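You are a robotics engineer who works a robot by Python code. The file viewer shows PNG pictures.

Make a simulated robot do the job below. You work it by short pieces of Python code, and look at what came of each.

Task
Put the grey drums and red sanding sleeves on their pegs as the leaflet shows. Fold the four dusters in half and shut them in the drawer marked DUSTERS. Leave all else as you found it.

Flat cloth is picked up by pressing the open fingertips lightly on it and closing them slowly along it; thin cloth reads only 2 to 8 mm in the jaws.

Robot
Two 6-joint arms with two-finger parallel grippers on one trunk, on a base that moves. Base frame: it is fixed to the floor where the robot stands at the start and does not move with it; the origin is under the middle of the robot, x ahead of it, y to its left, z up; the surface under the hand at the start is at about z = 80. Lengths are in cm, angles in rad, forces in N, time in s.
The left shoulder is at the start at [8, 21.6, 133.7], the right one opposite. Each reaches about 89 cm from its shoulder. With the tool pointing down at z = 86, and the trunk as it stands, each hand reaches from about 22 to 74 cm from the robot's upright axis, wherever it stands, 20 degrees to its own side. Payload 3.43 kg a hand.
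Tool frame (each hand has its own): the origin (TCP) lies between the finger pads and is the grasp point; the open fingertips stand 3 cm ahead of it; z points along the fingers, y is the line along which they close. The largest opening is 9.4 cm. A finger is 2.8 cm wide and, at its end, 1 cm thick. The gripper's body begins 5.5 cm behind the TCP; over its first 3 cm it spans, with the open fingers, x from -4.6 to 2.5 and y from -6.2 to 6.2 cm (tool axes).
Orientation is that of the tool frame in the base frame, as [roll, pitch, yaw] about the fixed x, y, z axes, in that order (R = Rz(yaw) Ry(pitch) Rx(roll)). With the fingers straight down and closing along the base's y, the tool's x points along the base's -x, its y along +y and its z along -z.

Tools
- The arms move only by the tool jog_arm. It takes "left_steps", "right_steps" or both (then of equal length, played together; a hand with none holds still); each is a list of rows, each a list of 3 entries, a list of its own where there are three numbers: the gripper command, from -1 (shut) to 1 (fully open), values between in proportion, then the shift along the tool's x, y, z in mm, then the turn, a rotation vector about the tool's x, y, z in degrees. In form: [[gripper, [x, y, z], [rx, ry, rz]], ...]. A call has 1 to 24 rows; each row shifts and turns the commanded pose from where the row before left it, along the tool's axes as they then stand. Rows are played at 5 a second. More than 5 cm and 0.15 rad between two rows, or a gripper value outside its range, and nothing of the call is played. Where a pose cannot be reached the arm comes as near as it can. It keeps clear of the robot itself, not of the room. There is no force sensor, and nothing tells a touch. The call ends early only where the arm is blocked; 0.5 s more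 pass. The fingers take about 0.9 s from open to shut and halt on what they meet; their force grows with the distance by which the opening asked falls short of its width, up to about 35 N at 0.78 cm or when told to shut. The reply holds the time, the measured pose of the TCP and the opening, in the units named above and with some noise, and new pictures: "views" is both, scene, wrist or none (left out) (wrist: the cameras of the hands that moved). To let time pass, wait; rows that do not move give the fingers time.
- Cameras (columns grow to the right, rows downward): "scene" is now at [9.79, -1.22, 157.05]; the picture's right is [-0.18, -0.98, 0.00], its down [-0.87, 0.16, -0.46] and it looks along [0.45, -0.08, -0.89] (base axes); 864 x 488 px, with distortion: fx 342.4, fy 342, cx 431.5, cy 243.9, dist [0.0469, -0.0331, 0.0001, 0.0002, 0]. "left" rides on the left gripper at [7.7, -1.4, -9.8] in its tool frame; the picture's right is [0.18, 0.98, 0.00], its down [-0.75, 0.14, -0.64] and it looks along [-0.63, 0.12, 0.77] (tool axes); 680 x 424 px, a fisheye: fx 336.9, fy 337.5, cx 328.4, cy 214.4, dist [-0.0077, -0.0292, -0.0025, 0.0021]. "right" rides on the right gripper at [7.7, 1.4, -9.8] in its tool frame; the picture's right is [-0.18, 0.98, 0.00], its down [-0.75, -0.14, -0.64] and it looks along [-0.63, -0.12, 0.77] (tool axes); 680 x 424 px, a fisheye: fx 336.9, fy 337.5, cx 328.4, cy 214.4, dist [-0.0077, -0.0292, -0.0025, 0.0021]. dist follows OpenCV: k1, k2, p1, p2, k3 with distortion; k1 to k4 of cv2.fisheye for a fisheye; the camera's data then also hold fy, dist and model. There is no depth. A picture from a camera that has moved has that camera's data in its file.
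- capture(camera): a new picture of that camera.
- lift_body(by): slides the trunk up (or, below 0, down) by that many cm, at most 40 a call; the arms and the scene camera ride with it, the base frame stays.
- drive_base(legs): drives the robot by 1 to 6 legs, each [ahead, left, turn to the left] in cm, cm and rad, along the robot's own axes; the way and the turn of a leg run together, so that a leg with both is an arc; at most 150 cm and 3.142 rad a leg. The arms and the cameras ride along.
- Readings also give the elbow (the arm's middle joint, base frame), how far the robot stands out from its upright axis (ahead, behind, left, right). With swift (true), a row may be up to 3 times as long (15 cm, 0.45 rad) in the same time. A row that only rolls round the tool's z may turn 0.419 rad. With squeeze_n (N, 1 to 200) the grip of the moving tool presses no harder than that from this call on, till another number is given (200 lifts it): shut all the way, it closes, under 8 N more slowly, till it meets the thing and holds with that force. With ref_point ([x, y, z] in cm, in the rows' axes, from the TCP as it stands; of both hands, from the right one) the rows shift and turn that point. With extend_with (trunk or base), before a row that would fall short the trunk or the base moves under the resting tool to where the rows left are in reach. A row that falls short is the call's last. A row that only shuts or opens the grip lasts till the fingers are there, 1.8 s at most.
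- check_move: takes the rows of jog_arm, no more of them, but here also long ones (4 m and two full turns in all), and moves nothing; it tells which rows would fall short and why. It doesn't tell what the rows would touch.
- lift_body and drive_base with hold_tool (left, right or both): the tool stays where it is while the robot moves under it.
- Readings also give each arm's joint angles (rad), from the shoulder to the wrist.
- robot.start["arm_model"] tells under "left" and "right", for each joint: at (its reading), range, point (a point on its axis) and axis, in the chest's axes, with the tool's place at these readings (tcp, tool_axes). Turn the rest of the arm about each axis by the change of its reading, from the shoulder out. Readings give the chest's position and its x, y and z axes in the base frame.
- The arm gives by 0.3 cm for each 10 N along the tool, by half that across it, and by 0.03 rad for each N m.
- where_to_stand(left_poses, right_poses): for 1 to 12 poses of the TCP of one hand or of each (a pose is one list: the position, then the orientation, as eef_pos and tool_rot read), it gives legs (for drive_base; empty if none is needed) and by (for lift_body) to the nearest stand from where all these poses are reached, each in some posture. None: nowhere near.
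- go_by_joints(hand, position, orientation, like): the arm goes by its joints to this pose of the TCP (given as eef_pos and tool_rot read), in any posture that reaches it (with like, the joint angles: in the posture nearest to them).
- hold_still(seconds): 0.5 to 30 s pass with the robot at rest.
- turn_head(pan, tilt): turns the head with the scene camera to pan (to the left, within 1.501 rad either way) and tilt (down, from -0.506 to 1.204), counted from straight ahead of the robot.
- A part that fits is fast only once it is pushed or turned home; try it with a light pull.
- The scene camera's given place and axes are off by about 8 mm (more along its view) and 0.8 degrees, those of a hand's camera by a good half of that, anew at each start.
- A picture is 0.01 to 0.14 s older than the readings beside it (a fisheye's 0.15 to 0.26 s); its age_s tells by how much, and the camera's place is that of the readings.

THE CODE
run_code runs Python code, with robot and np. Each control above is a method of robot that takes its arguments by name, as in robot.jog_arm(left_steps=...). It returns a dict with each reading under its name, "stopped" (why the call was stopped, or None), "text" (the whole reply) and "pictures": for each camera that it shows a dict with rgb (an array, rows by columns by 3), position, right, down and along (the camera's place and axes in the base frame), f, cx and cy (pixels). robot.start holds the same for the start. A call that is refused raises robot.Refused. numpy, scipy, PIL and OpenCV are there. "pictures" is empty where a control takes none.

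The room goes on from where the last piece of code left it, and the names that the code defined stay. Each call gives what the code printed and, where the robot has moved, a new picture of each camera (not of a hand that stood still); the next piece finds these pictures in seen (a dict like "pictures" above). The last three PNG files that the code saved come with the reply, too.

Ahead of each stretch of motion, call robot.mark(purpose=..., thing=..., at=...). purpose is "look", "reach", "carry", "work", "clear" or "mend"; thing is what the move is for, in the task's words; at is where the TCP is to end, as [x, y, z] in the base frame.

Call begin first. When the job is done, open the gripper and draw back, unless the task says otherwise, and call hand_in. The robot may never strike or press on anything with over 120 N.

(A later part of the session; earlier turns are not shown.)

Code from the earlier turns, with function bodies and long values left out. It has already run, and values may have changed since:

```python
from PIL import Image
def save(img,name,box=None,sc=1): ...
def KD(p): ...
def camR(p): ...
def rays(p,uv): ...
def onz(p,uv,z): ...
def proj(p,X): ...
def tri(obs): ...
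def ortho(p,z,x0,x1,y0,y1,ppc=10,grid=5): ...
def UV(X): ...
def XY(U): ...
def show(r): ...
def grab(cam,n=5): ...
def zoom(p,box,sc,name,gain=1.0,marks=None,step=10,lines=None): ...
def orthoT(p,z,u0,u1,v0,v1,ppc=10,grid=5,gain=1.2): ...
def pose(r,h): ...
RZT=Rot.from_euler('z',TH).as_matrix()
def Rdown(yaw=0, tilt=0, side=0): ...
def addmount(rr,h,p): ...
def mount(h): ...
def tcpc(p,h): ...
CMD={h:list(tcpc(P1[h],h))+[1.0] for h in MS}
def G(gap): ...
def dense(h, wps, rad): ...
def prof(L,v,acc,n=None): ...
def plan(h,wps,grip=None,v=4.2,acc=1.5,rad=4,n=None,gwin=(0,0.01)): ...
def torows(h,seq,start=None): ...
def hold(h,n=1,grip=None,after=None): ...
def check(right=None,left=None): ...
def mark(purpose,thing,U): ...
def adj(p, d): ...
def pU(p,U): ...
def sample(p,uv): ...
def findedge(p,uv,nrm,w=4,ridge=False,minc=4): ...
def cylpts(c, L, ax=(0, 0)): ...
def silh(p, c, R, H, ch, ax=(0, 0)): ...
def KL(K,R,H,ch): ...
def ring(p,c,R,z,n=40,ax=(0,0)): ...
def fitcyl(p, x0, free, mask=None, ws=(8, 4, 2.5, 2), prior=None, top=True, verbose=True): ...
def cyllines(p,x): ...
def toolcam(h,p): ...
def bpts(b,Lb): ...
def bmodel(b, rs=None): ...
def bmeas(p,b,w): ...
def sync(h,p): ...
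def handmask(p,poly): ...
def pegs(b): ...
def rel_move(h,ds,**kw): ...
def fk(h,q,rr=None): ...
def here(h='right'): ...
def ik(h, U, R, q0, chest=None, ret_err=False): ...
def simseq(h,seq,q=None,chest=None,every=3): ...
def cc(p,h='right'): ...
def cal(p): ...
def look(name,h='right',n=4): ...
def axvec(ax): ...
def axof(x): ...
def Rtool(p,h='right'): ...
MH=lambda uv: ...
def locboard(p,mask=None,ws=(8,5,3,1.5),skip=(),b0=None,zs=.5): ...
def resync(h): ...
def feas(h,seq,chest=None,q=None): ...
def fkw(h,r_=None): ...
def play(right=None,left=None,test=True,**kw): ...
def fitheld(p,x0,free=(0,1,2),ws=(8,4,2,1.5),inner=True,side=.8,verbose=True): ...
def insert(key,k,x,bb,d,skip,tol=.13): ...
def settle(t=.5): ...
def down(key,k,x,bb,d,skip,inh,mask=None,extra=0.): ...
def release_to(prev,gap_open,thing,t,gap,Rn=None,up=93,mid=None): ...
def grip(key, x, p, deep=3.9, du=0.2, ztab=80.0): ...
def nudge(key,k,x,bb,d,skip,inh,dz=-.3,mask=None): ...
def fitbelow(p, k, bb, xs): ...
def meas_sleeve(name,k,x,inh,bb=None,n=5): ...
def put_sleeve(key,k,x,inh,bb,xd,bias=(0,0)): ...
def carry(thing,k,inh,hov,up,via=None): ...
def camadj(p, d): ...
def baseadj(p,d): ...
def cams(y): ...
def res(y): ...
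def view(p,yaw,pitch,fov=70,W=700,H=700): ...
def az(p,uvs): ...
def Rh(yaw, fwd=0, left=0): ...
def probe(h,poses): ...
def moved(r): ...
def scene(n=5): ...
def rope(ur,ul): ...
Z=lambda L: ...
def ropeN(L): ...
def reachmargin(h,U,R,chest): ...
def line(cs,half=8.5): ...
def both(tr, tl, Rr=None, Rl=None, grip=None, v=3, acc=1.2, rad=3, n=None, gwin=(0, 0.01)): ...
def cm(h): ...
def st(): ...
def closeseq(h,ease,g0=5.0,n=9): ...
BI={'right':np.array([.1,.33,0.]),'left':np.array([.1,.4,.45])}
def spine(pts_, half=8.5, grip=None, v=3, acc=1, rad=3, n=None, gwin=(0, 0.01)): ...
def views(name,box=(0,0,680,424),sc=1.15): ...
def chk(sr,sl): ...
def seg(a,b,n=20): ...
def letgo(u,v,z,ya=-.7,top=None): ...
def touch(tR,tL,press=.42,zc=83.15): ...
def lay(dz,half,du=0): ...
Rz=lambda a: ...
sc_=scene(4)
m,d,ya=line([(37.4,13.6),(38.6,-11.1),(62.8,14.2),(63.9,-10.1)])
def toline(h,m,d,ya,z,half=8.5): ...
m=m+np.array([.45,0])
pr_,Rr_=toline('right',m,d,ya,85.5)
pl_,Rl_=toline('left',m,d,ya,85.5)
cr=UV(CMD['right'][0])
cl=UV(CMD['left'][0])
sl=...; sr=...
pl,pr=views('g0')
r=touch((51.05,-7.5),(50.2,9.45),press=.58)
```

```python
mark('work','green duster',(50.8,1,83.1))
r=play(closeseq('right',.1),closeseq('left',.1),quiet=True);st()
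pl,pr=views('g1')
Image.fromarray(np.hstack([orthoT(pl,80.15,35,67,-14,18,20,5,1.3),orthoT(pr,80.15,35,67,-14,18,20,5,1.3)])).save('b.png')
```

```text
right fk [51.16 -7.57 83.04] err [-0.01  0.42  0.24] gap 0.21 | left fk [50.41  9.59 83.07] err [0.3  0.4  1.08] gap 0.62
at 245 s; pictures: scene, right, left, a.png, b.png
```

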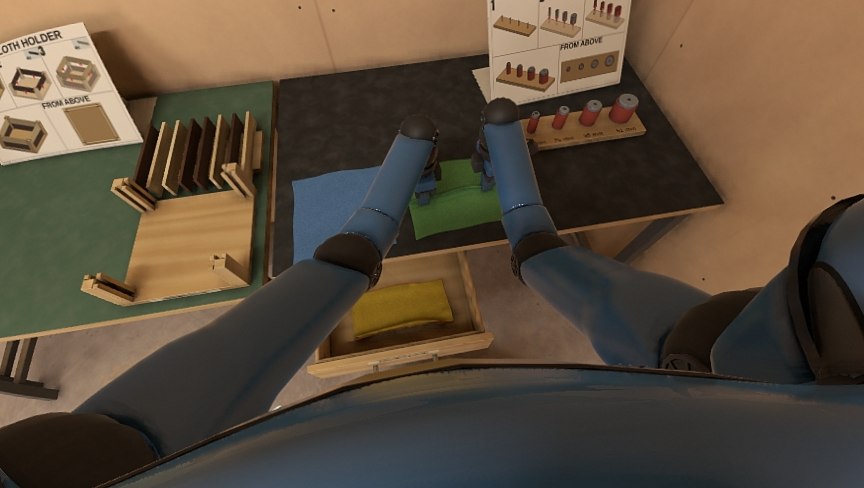

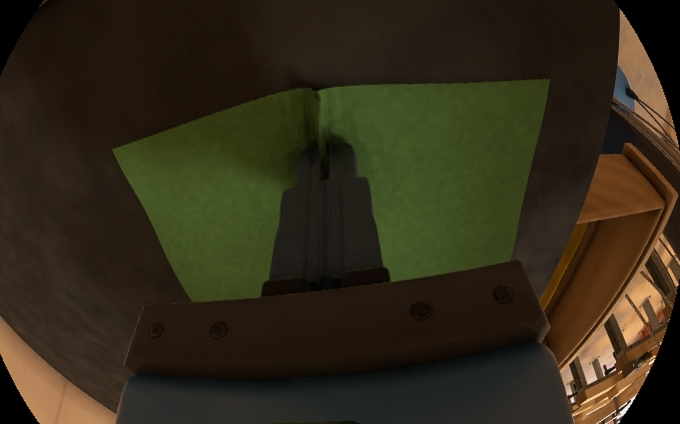

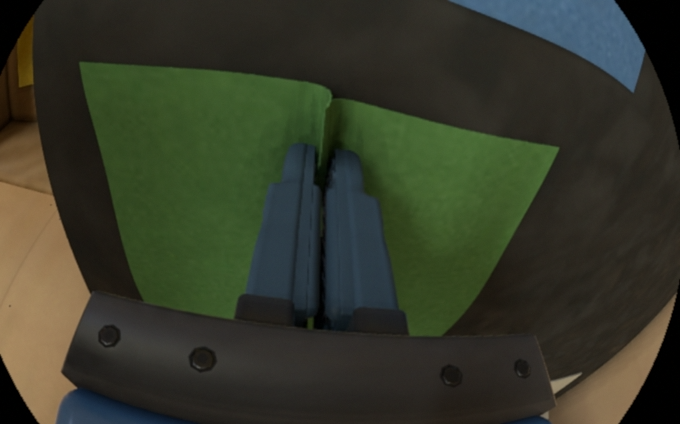

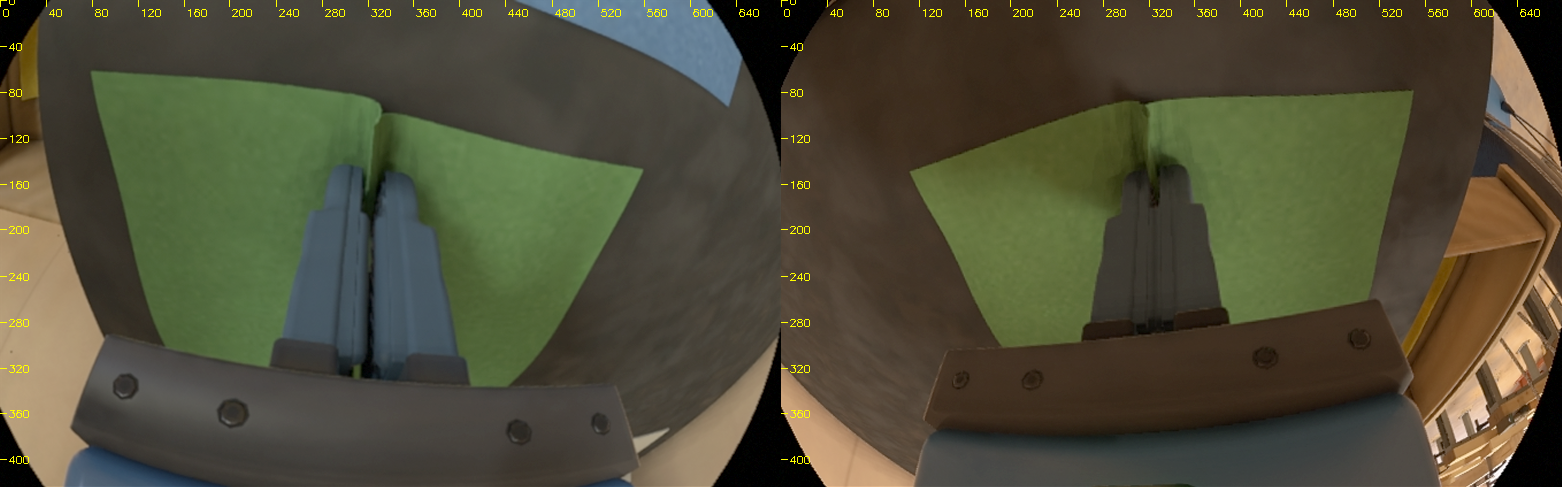

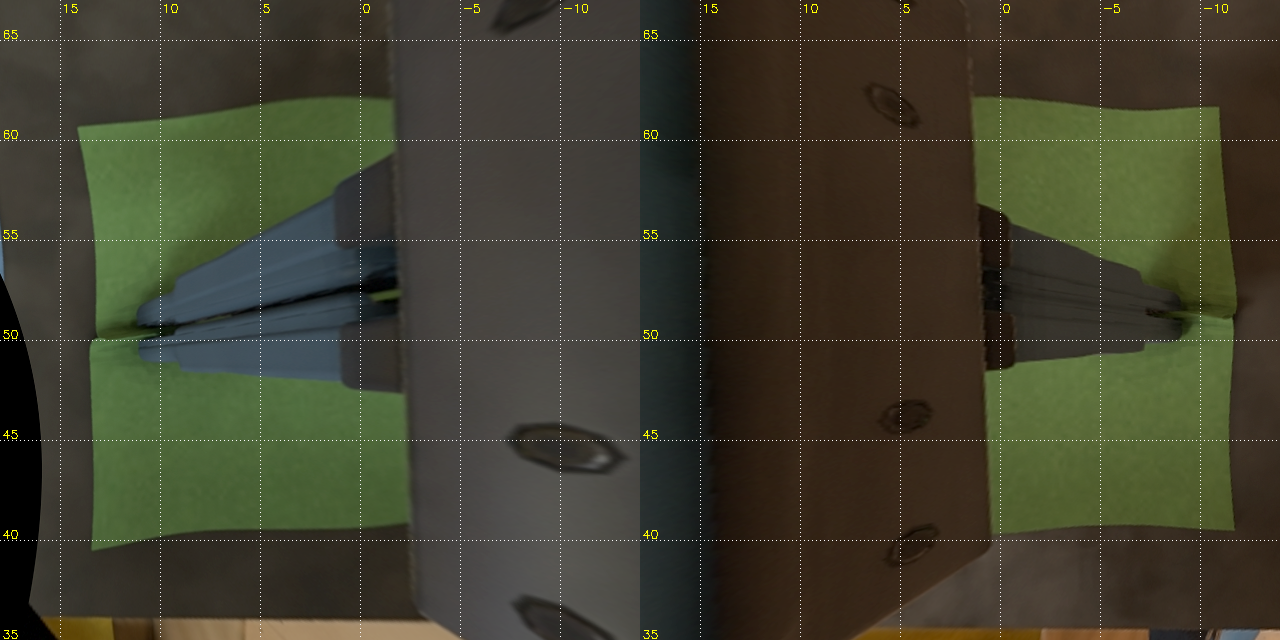

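```python
print(r['text'][:900])
ya=2.5
BI['left']=np.array([.15,.4,.6]);BI['right']=np.array([0,.42,-.1])
mark('work','green duster',(49.5,1,94.5))
sr,sl=spine([(50.75,1.0,84,ya,3),(50.2,1.0,91.7,ya,16)],half=8.55,v=1.8,acc=.35)
r=play(sr+hold('right',1,after=sr),sl+hold('left',1,after=sl),quiet=True);st()
pl,pr=views('g2')
```

```text
time_s: 244.8
left_eef_pos: [50.31, -8.19, 83.06]
left_tool_rot: [3.132, 0.004, 1.276]
left_finger_gap: 0.62
left_joint angles: [-0.492, 0.75, 0.0, 0.82, -0.003, -1.564, -1.011]
left_elbow: [29.57, 15.66, 107.19]
right_eef_pos: [45.21, -24.53, 83.12]
right_tool_rot: [3.139, -0.002, -1.872]
right_finger_gap: 0.21
right_joint angles: [0.037, 0.532, 0.0, 1.204, -0.002, -1.744, -1.674]
right_elbow: [15.86, -12.35, 101.79]
left joints allow a turn about the tool's z of: [1.92, -4.014]
right joints allow a turn about the tool's z of: [4.538, -1.222]
trunk travel left (down, up): [-64.4, 19.6]
robot x, y, heading: [-3.55, 19.28, -0.362]
stands out: [66.2, 39.8, 31.9, 34.9]
chest position: [-3.84, 19.37, 131.25]
chest axes: [[0.9348, -0.3553, 0.0021], [0.3553, 0.9348, -0.0005], [-0.0018, 0.0012, 1.0]]
head pan, tilt: [-0.18, 1.091]
right fk [49.72 -7.63 94.61] err [-0.03  0.37 -0.07] gap 0.21 | left fk [48.91  9.59 94.6 ] err [0.06 0.48 0.61] gap 0.20
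at 249 s; pictures: scene, right, left, a.png
```

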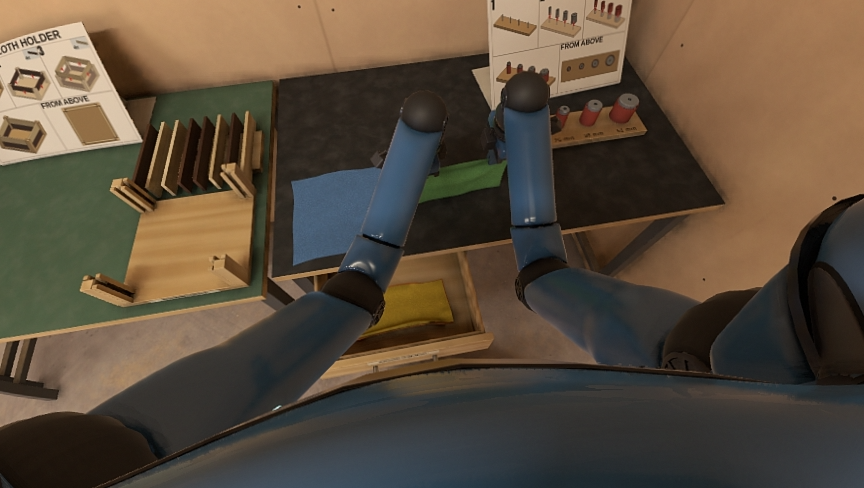

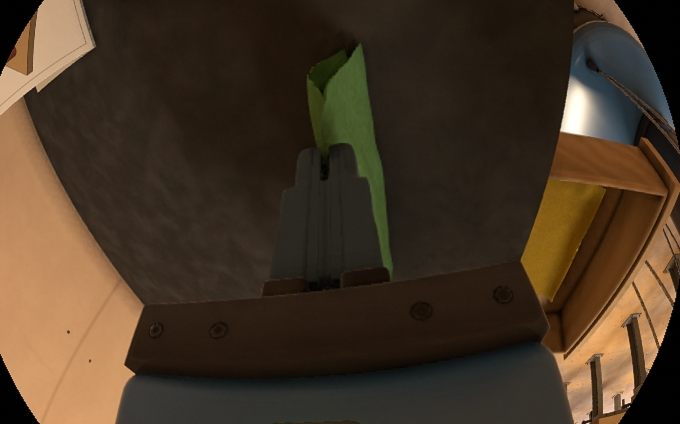

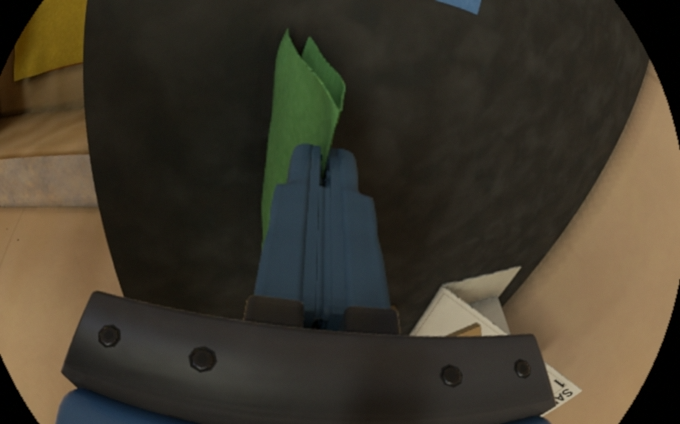

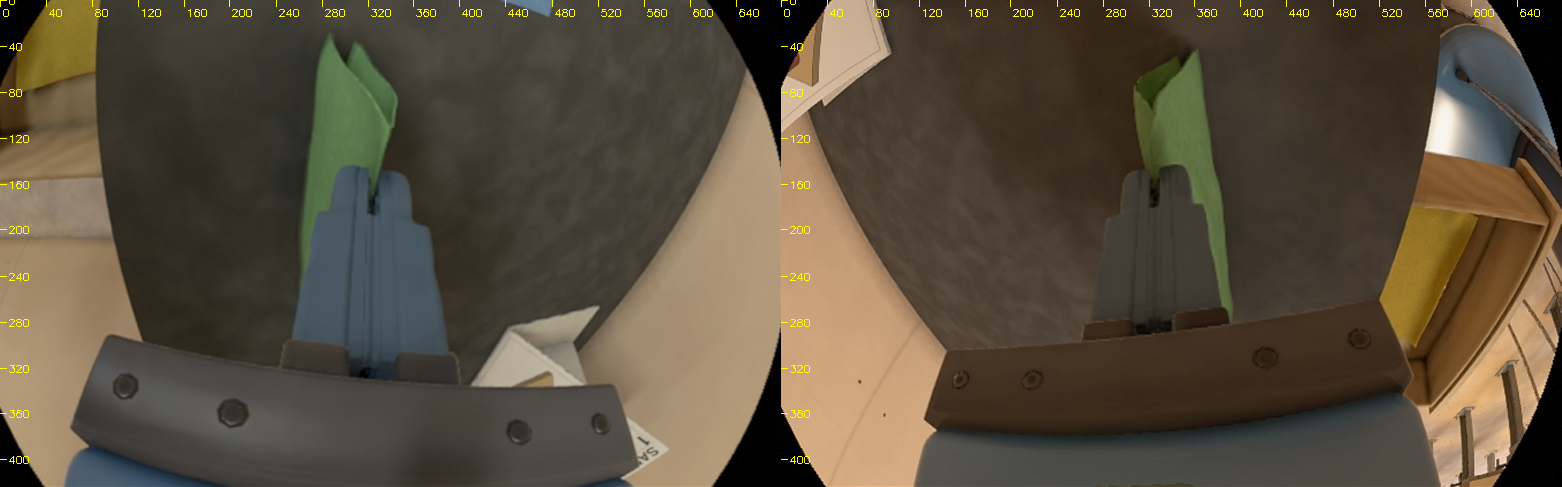

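```python
mark('carry','green duster',(32,20.4,82.3))
path=[(39,10,92.3,1,21),(27.6,20.4,92,-.7,23),(26.3,20.4,80.1,-.7,20),(32.9,20.4,79.6,-.7,23)]
sr,sl=spine(path,half=8.53,v=2.2,acc=.4,rad=4);print(len(sr))
r=play(sr+hold('right',1,after=sr),sl+hold('left',1,after=sl),quiet=True);st()
pl,pr=views('g3')
```

```text
26
right fk [31.58 11.92 82.29] err [-0.04  0.46 -0.17] gap 0.21 | left fk [31.79 28.95 82.35] err [0.11 0.4  0.59] gap 0.20
at 256 s; pictures: scene, right, left, a.png
```

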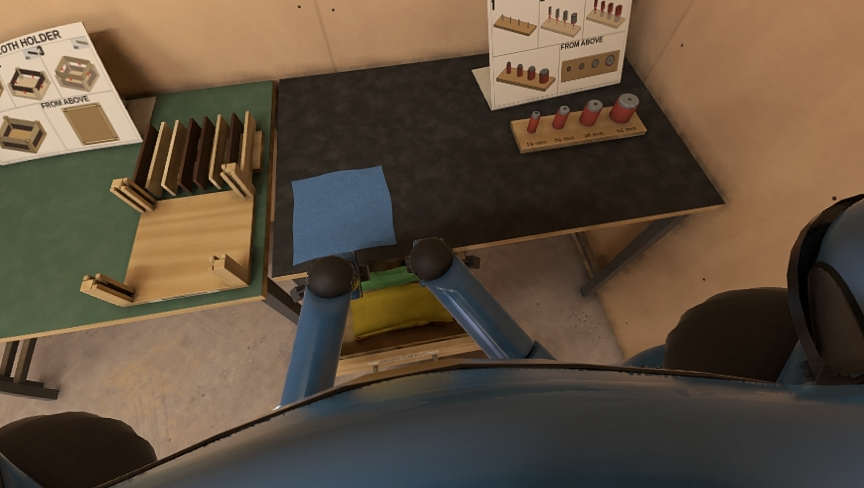

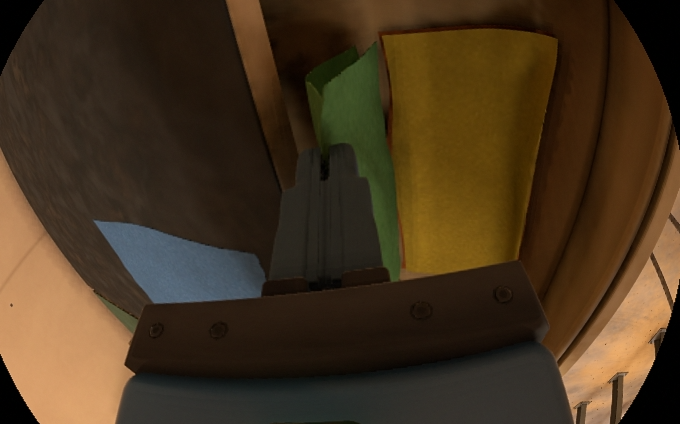

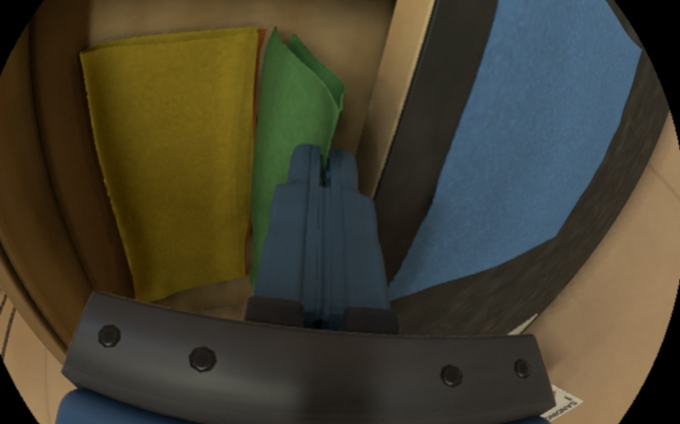

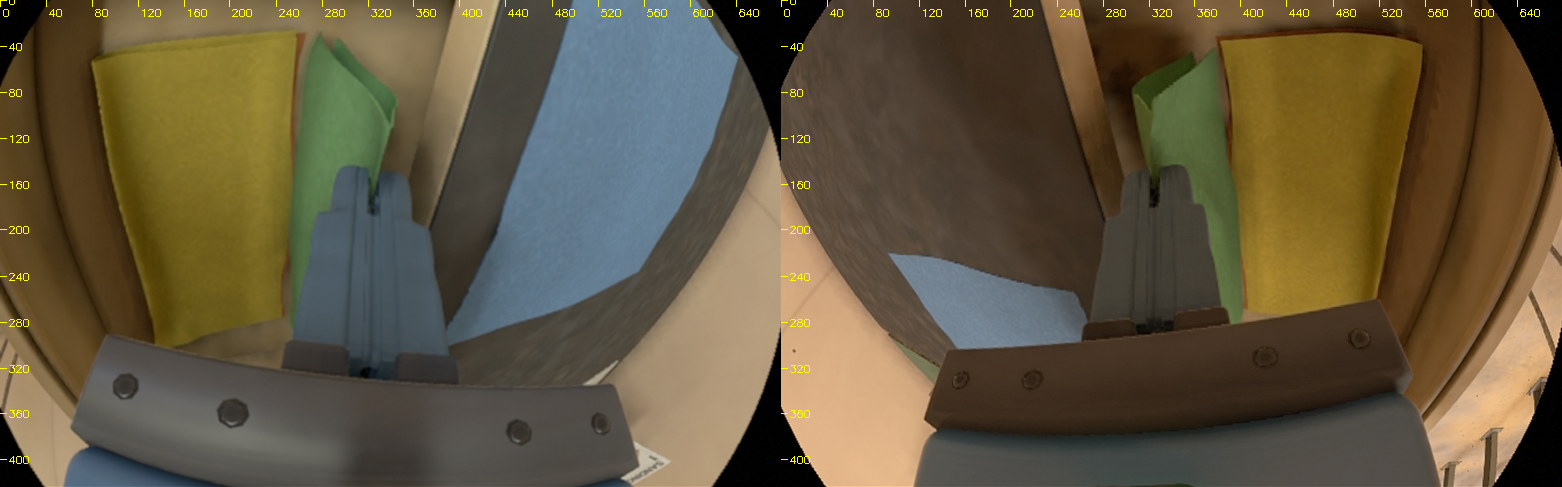

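```python
X,e=tri([(pr,np.array([557.,38])),(pl,np.array([137.,302]))]);print(UV(X),e)
X,e=tri([(pr,np.array([384.,35])),(pl,np.array([245.,276]))]);print(UV(X),e)
X,e=tri([(pr,np.array([406.,273])),(pl,np.array([258.,28]))]);print(UV(X),e)
Image.fromarray(np.hstack([zoom(pl,(60,10,300,320),3,None,1.7,step=20),zoom(pr,(360,10,600,320),3,None,1.7,step=20)])).save('a.png')
```

```text
[20.62  7.6  68.43] [[-2.0, -0.5], [-1.2, 0.4]]
[32.71  8.11 67.59] [[-2.3, 0.2], [-1.5, -0.1]]
[32.6  32.92 67.98] [[-0.5, 0.0], [-0.8, -0.1]]
at 256 s; pictures: a.png
```

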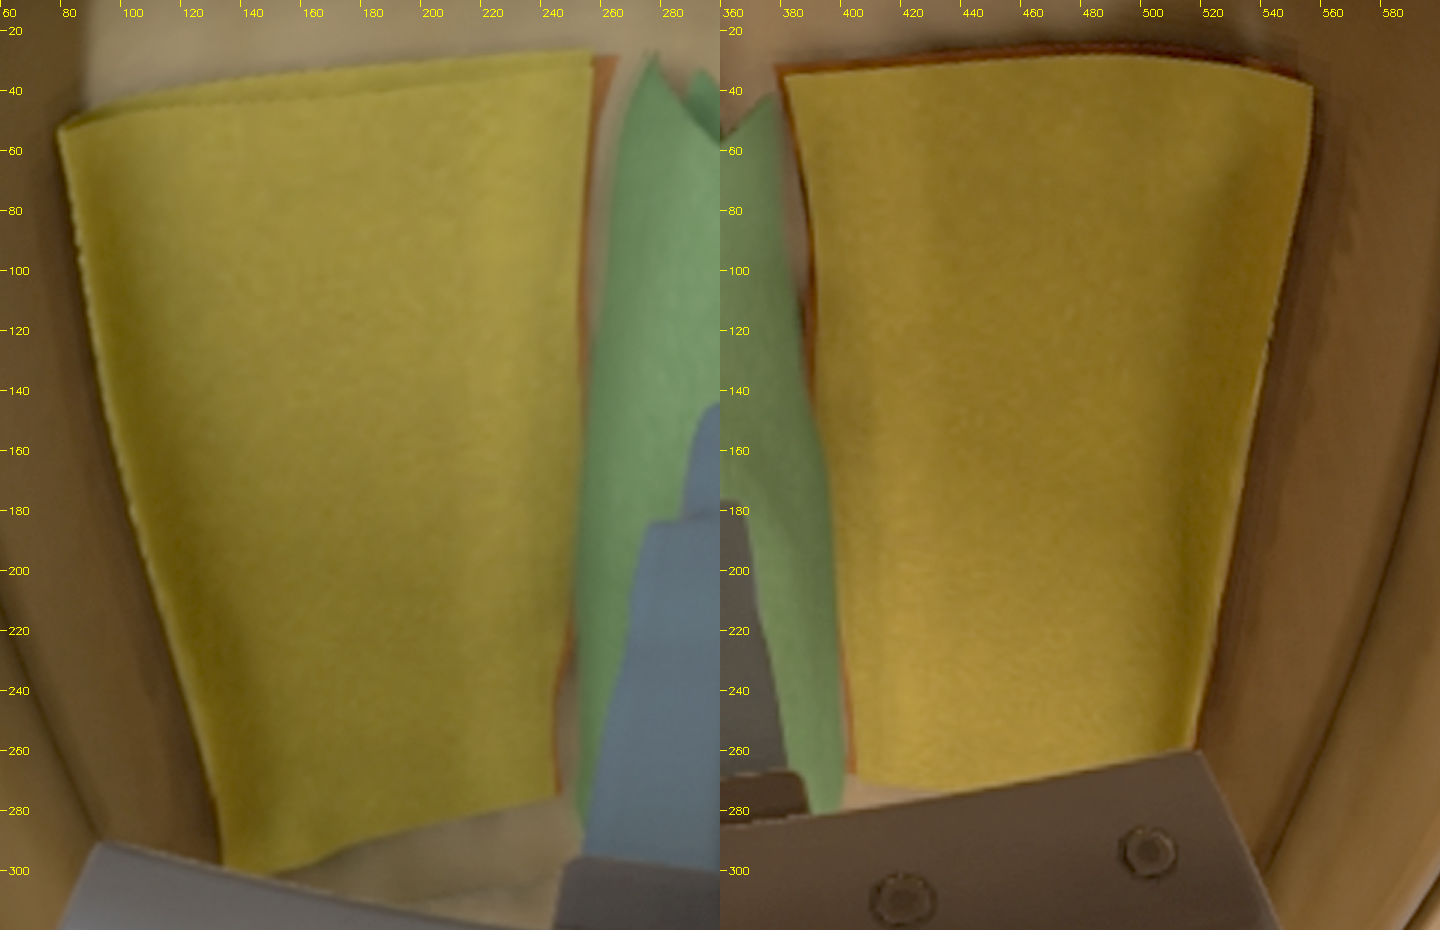

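```python
BI['left']=np.array([.17,.42,.52]);BI['right']=np.array([-.1,.48,-.03])
mark('work','green duster',(22.2,20.4,72.2))
sr,sl=lay(.9,8.53,-.1)
r=play(sr+hold('right',1,after=sr),sl+hold('left',1,after=sl),quiet=True);st()
pl,pr=views('g4')
```

```text
right fk [21.85 11.78 72.19] err [-0.29  0.39 -0.03] gap 0.21 | left fk [22.16 28.87 72.18] err [0.09 0.35 0.51] gap 0.20
at 260 s; pictures: scene, right, left, a.png
```

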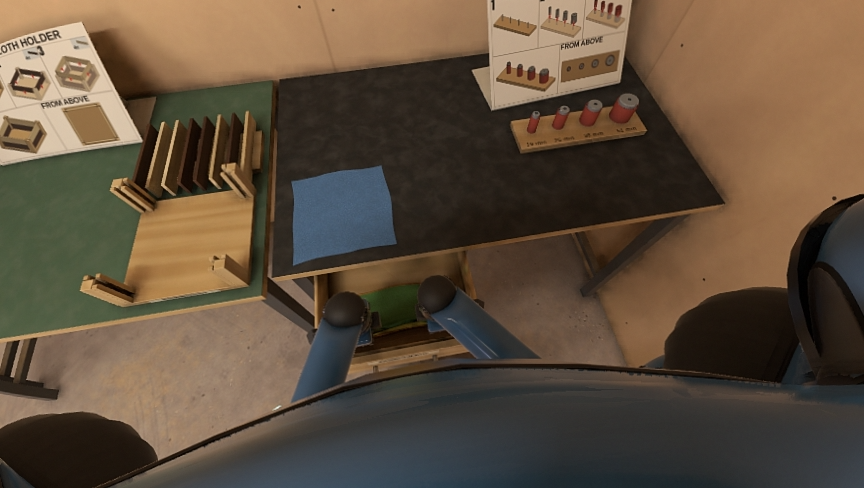

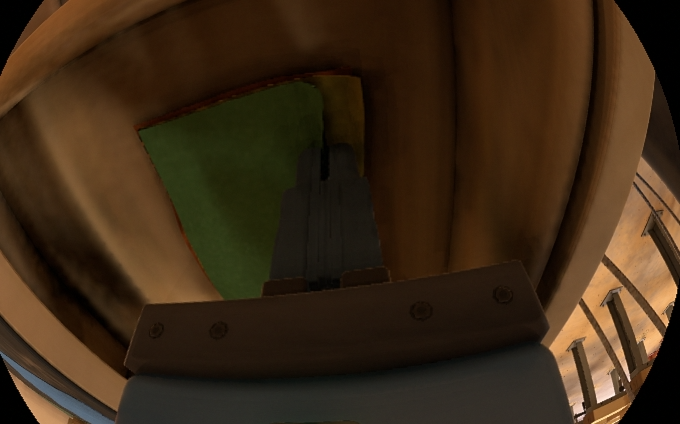

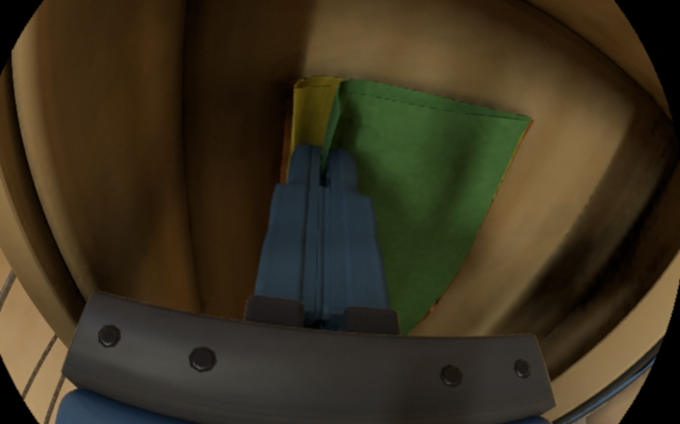

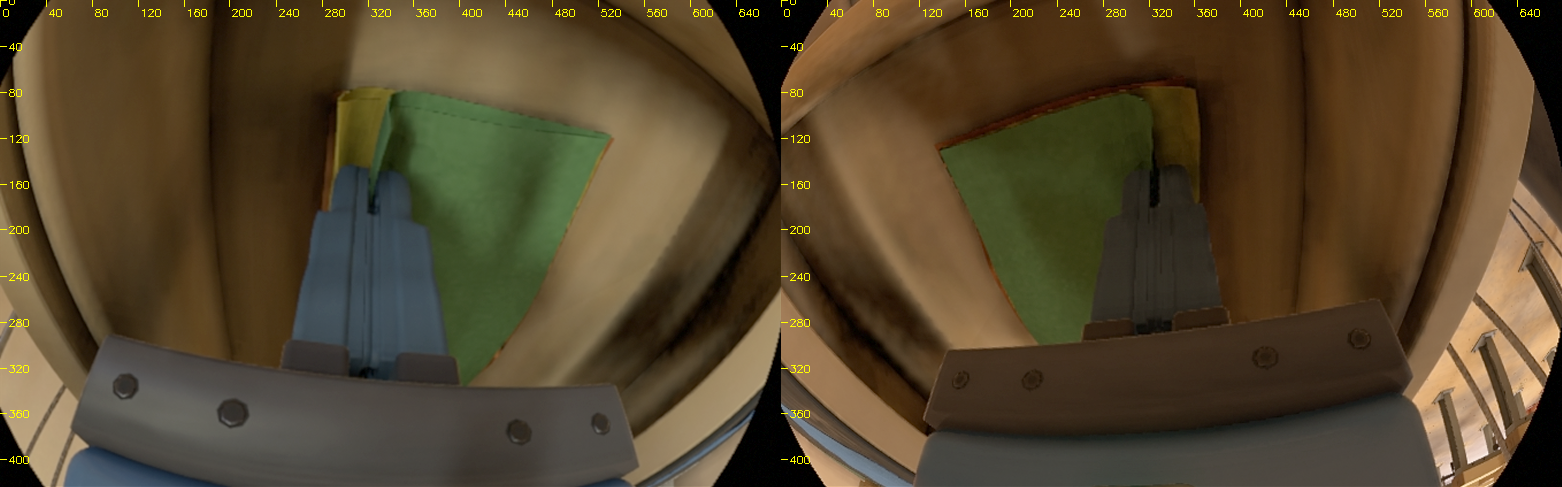

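```python
def letgo2(u,v,z,ya=-.7,top=None):
    a,b=spine([(u-1.2,v,z+.15,ya,0)],grip=G(2.6),v=.5,acc=.4,n=4,gwin=(0,.6))
    keep={h:list(CMD[h]) for h in CMD}
    CMD['right']=list(a[-1]);CMD['left']=list(b[-1])
    try: c,d=spine([(u-2.8,v,z+.6,ya,-1),(u-2.6,v,z+4.5,ya,4)]+(top or []),v=2.5,acc=.55,rad=.9)
    finally:
        for h in keep: CMD[h]=keep[h]
    return a+c,b+d
sr,sl=letgo2(22.4,20.4,69.2,top=[(24,20.4,80,-.7,16)])
for p_,R_,g_ in sr:
    Rb=RZT.T@R_;c=UV(p_)+BI['right']-5.5*Rb[:,2];e=[c+k*4.8*Rb[:,1] for k in(-1,1)];e=min(e,key=lambda x:x[0]);print(e[[0,2]].round(1),end=' ')
mark('clear','green duster',(23,20.4,83))
r=play(sr,sl,quiet=True)
st();pl,pr=views('g5')
Image.fromarray(np.hstack([orthoT(pl,68.1,14,40,2,40,16,5,1.8),orthoT(pr,68.1,14,40,2,40,16,5,1.8)])).save('a.png')
sc_=scene(5);Image.fromarray(orthoT(sc_,80.1,33,70,12,48,20,5,1.2)).save('b.png')
```

```text
[16.7 77.4] [16.5 77.6] [16.4 77.7] [16.3 77.9] [16. 78.] [15.3 78.3] [14.7 79.2] [14.5 80.8] [14.6 82.4] [15.4 83.9] [16.  85.2] [16.5 86.1] [16.8 86.6] [16.9 86.8] right fk [22.95 11.78 82.88] err [-0.22  0.34 -0.04] gap 2.59 | left fk [23.09 28.86 82.84] err [-0.02  0.37  0.48] gap 2.65
at 263 s; pictures: scene, right, left, a.png, b.png
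```

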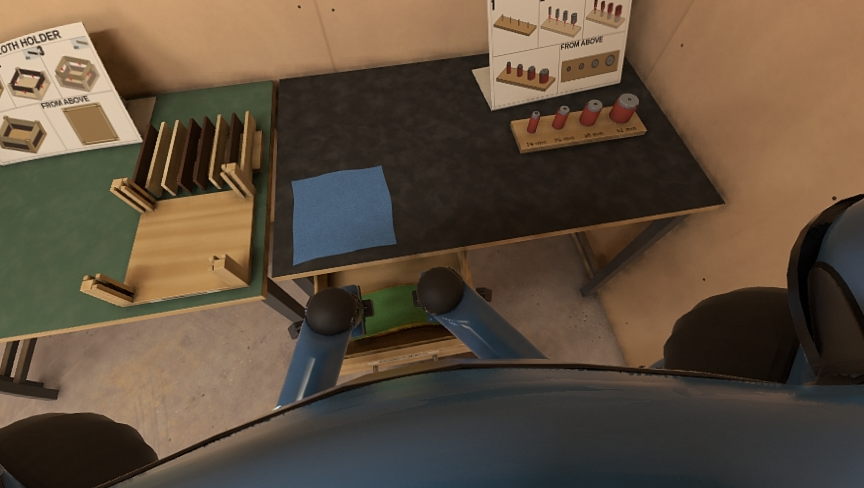

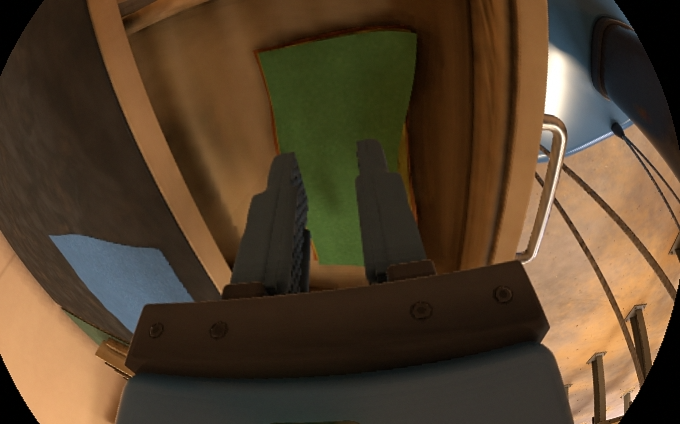

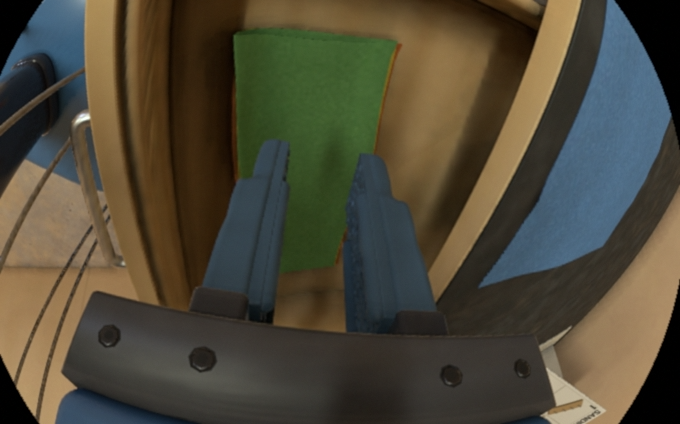

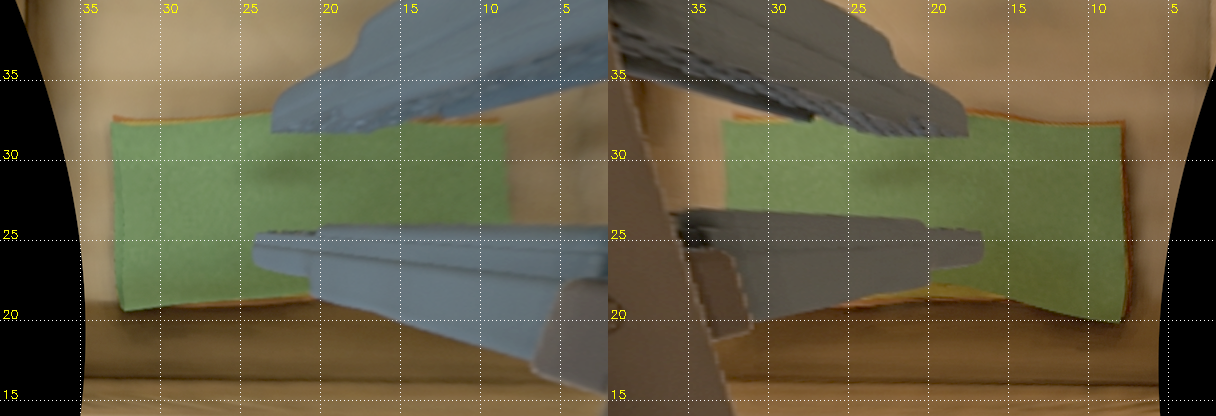

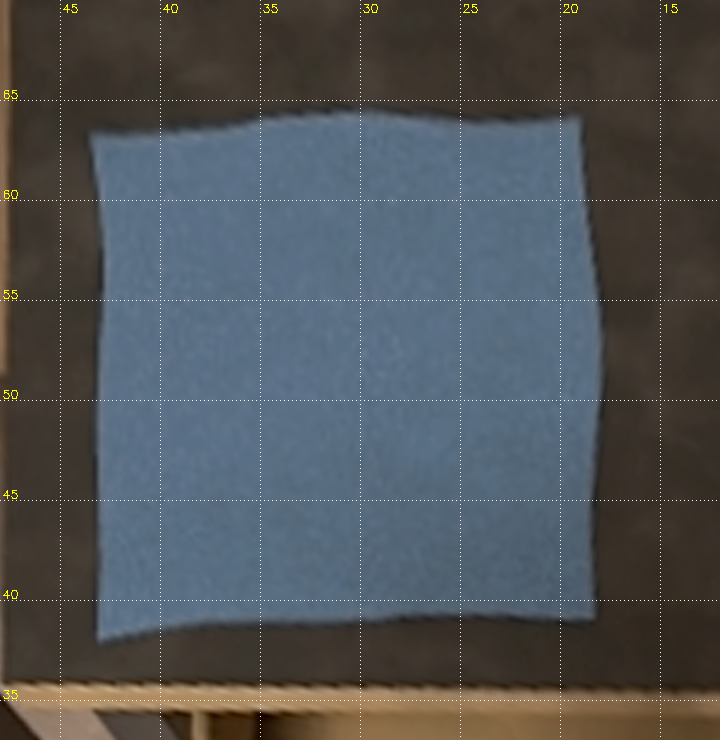

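```python
BI['left']=np.array([.05,.5,.5]);BI['right']=np.array([0,.38,-.3])
m,d,ya=line([(37.9,43.1),(39.0,18.25),(63.4,43.5),(64.1,19.0)]);m=m+np.array([.25,-.15]);print(m,ya)
mark('reach','blue duster',(m[0],m[1],83.1))
sr,sl=spine([(29,22,85,0,14),(m[0]-1.2,m[1],84.5,ya,0),(m[0],m[1],82.5,ya,0)],grip=G(5.0),v=4,acc=1.2,rad=3,gwin=(0,.5))
r=play(sr+hold('right',1,after=sr),sl+hold('left',1,after=sl),quiet=True)
st();pl,pr=views('b0')
Image.fromarray(np.hstack([orthoT(pl,80.15,35,67,15,47,20,5,1.3),orthoT(pr,80.15,35,67,15,47,20,5,1.3)])).save('b.png')
sc_=scene(6);zoom(sc_,(300,240,500,380),6,'c.png',1.6,step=20);
```

```text
[51.35 30.81] 2.088889666206999
right fk [51.61 22.39 85.53] err [-0.05  0.45 -0.27] gap 4.99 | left fk [50.93 39.48 85.63] err [-0.06  0.67  0.63] gap 5.05
at 266 s; pictures: scene, right, left, a.png, b.png, c.png
```

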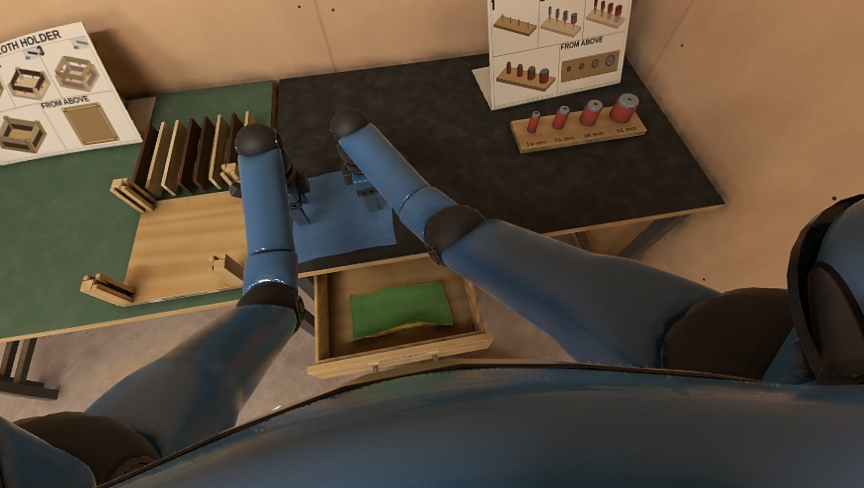

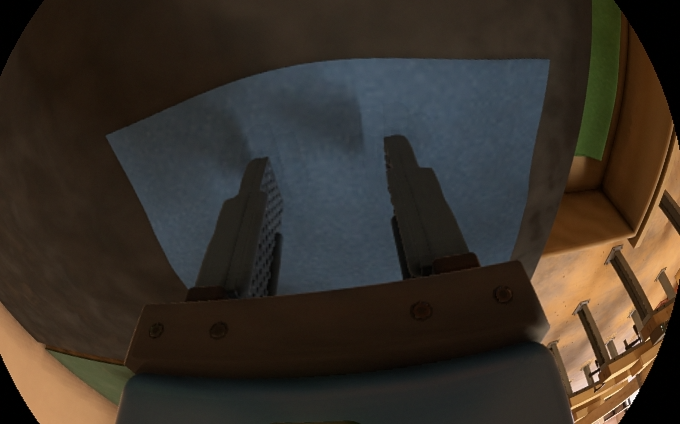

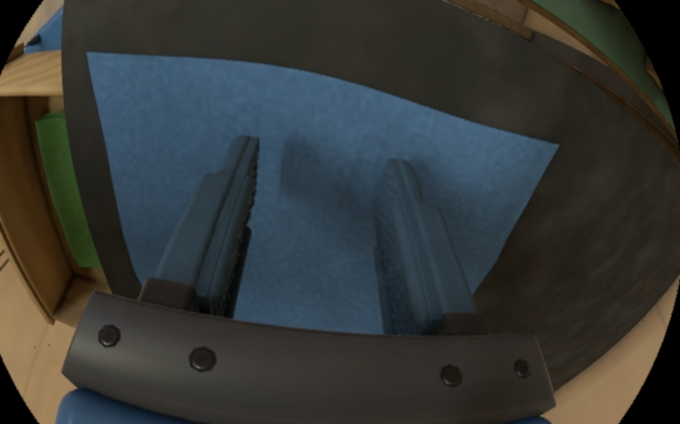

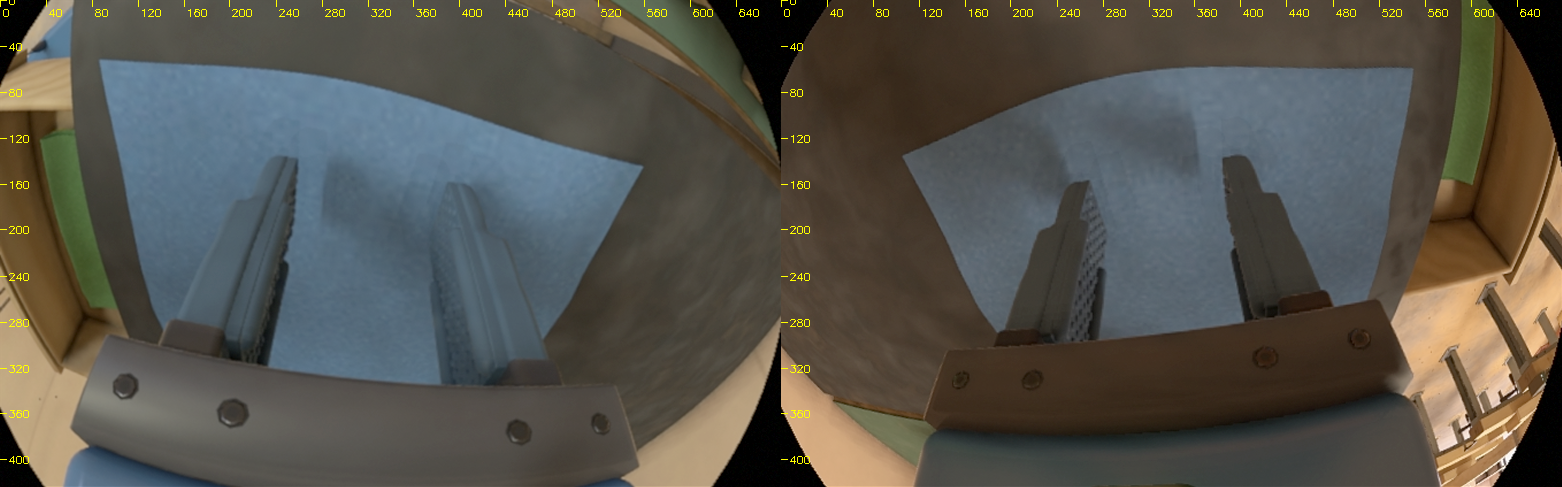

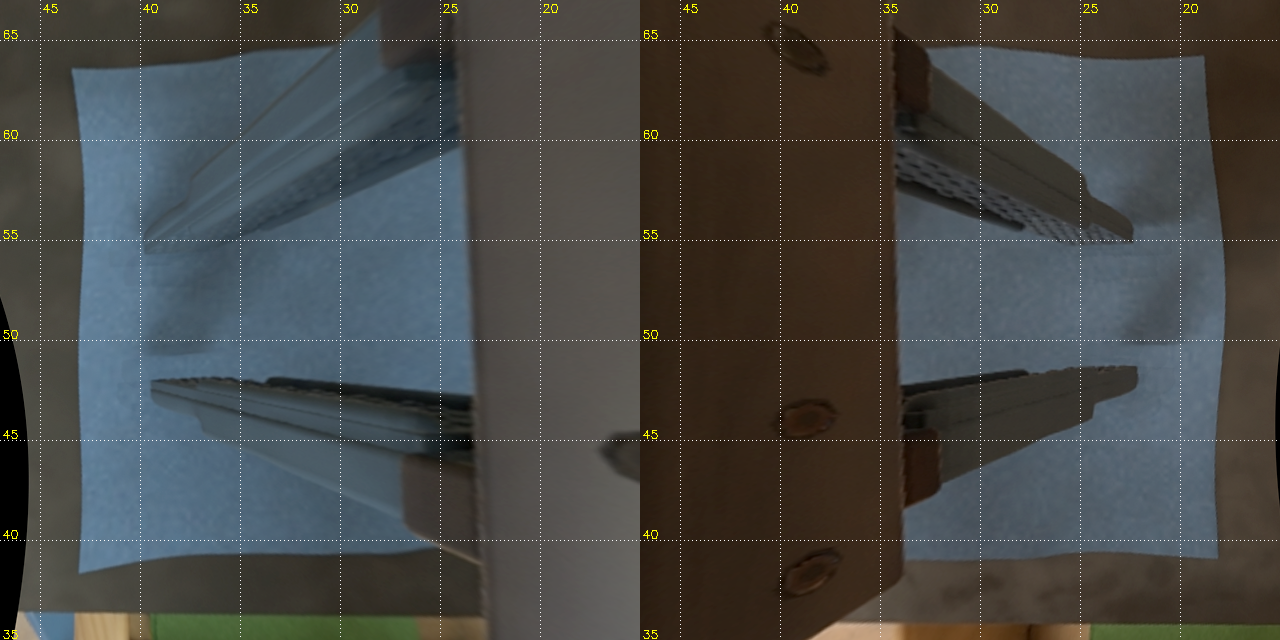

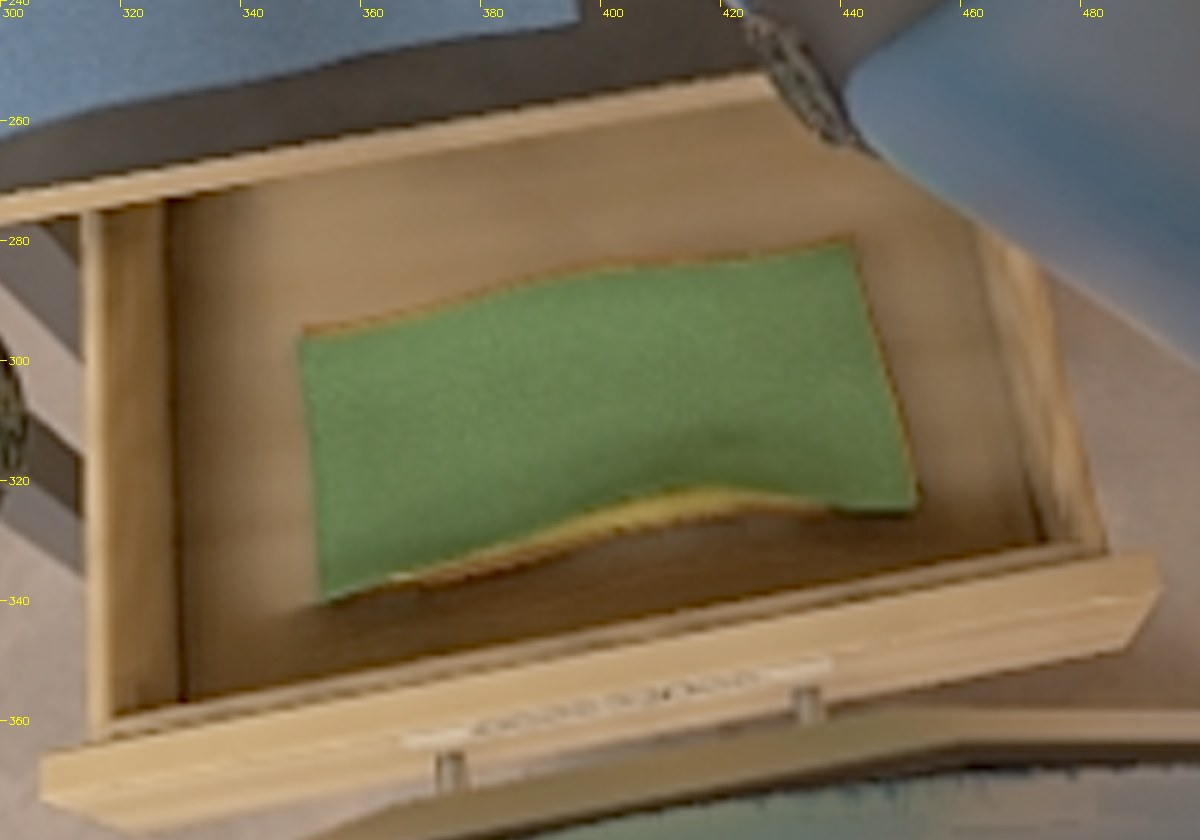

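```python
r=touch((51.6,22.2),(51.1,39.15),press=.55);st()
print([UV(CMD[h][0]).round(2) for h in('right','left')],[UV(np.array(r[h+'_eef_pos'])).round(2) for h in('right','left')])
```

```text
right fk [51.65 22.23 82.96] err [0.   0.48 0.1 ] gap 4.94 | left fk [51.26 39.16 83.03] err [0.1  0.68 1.06] gap 5.04
[array([51.65, 21.75, 82.87]), array([51.16, 38.48, 81.97])] [array([51.37, 22.13, 82.95]), array([50.8 , 39.1 , 83.23])]
at 267 s; pictures: scene, right, left
```

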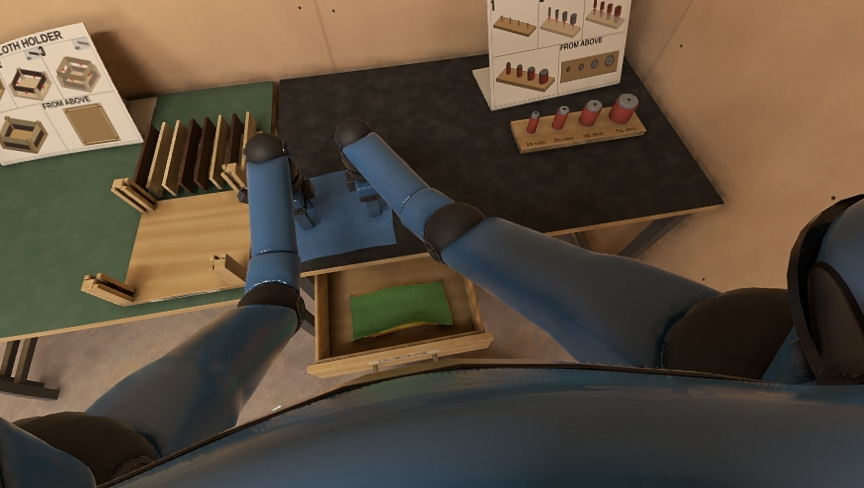

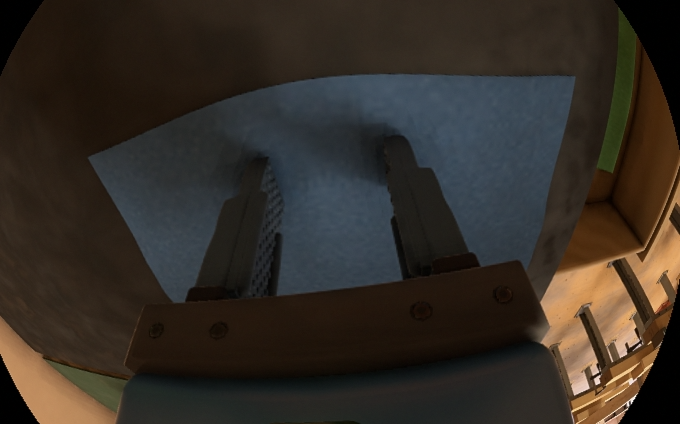

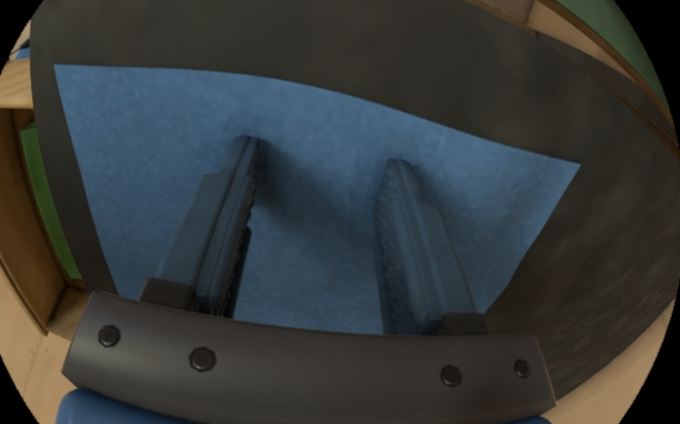

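```python
mark('work','blue duster',(51.4,30.7,83.1))
r=play(closeseq('right',.1),closeseq('left',.18),quiet=True);st()
pl,pr=views('b1')
Image.fromarray(np.hstack([orthoT(pl,80.15,35,67,15,47,20,5,1.3),orthoT(pr,80.15,35,67,15,47,20,5,1.3)])).save('b.png')
```

```text
right fk [51.66 22.28 83.01] err [0.01 0.53 0.04] gap 0.20 | left fk [51.26 39.05 83.09] err [0.1  0.57 0.94] gap 0.60
at 277 s; pictures: scene, right, left, a.png, b.png
```

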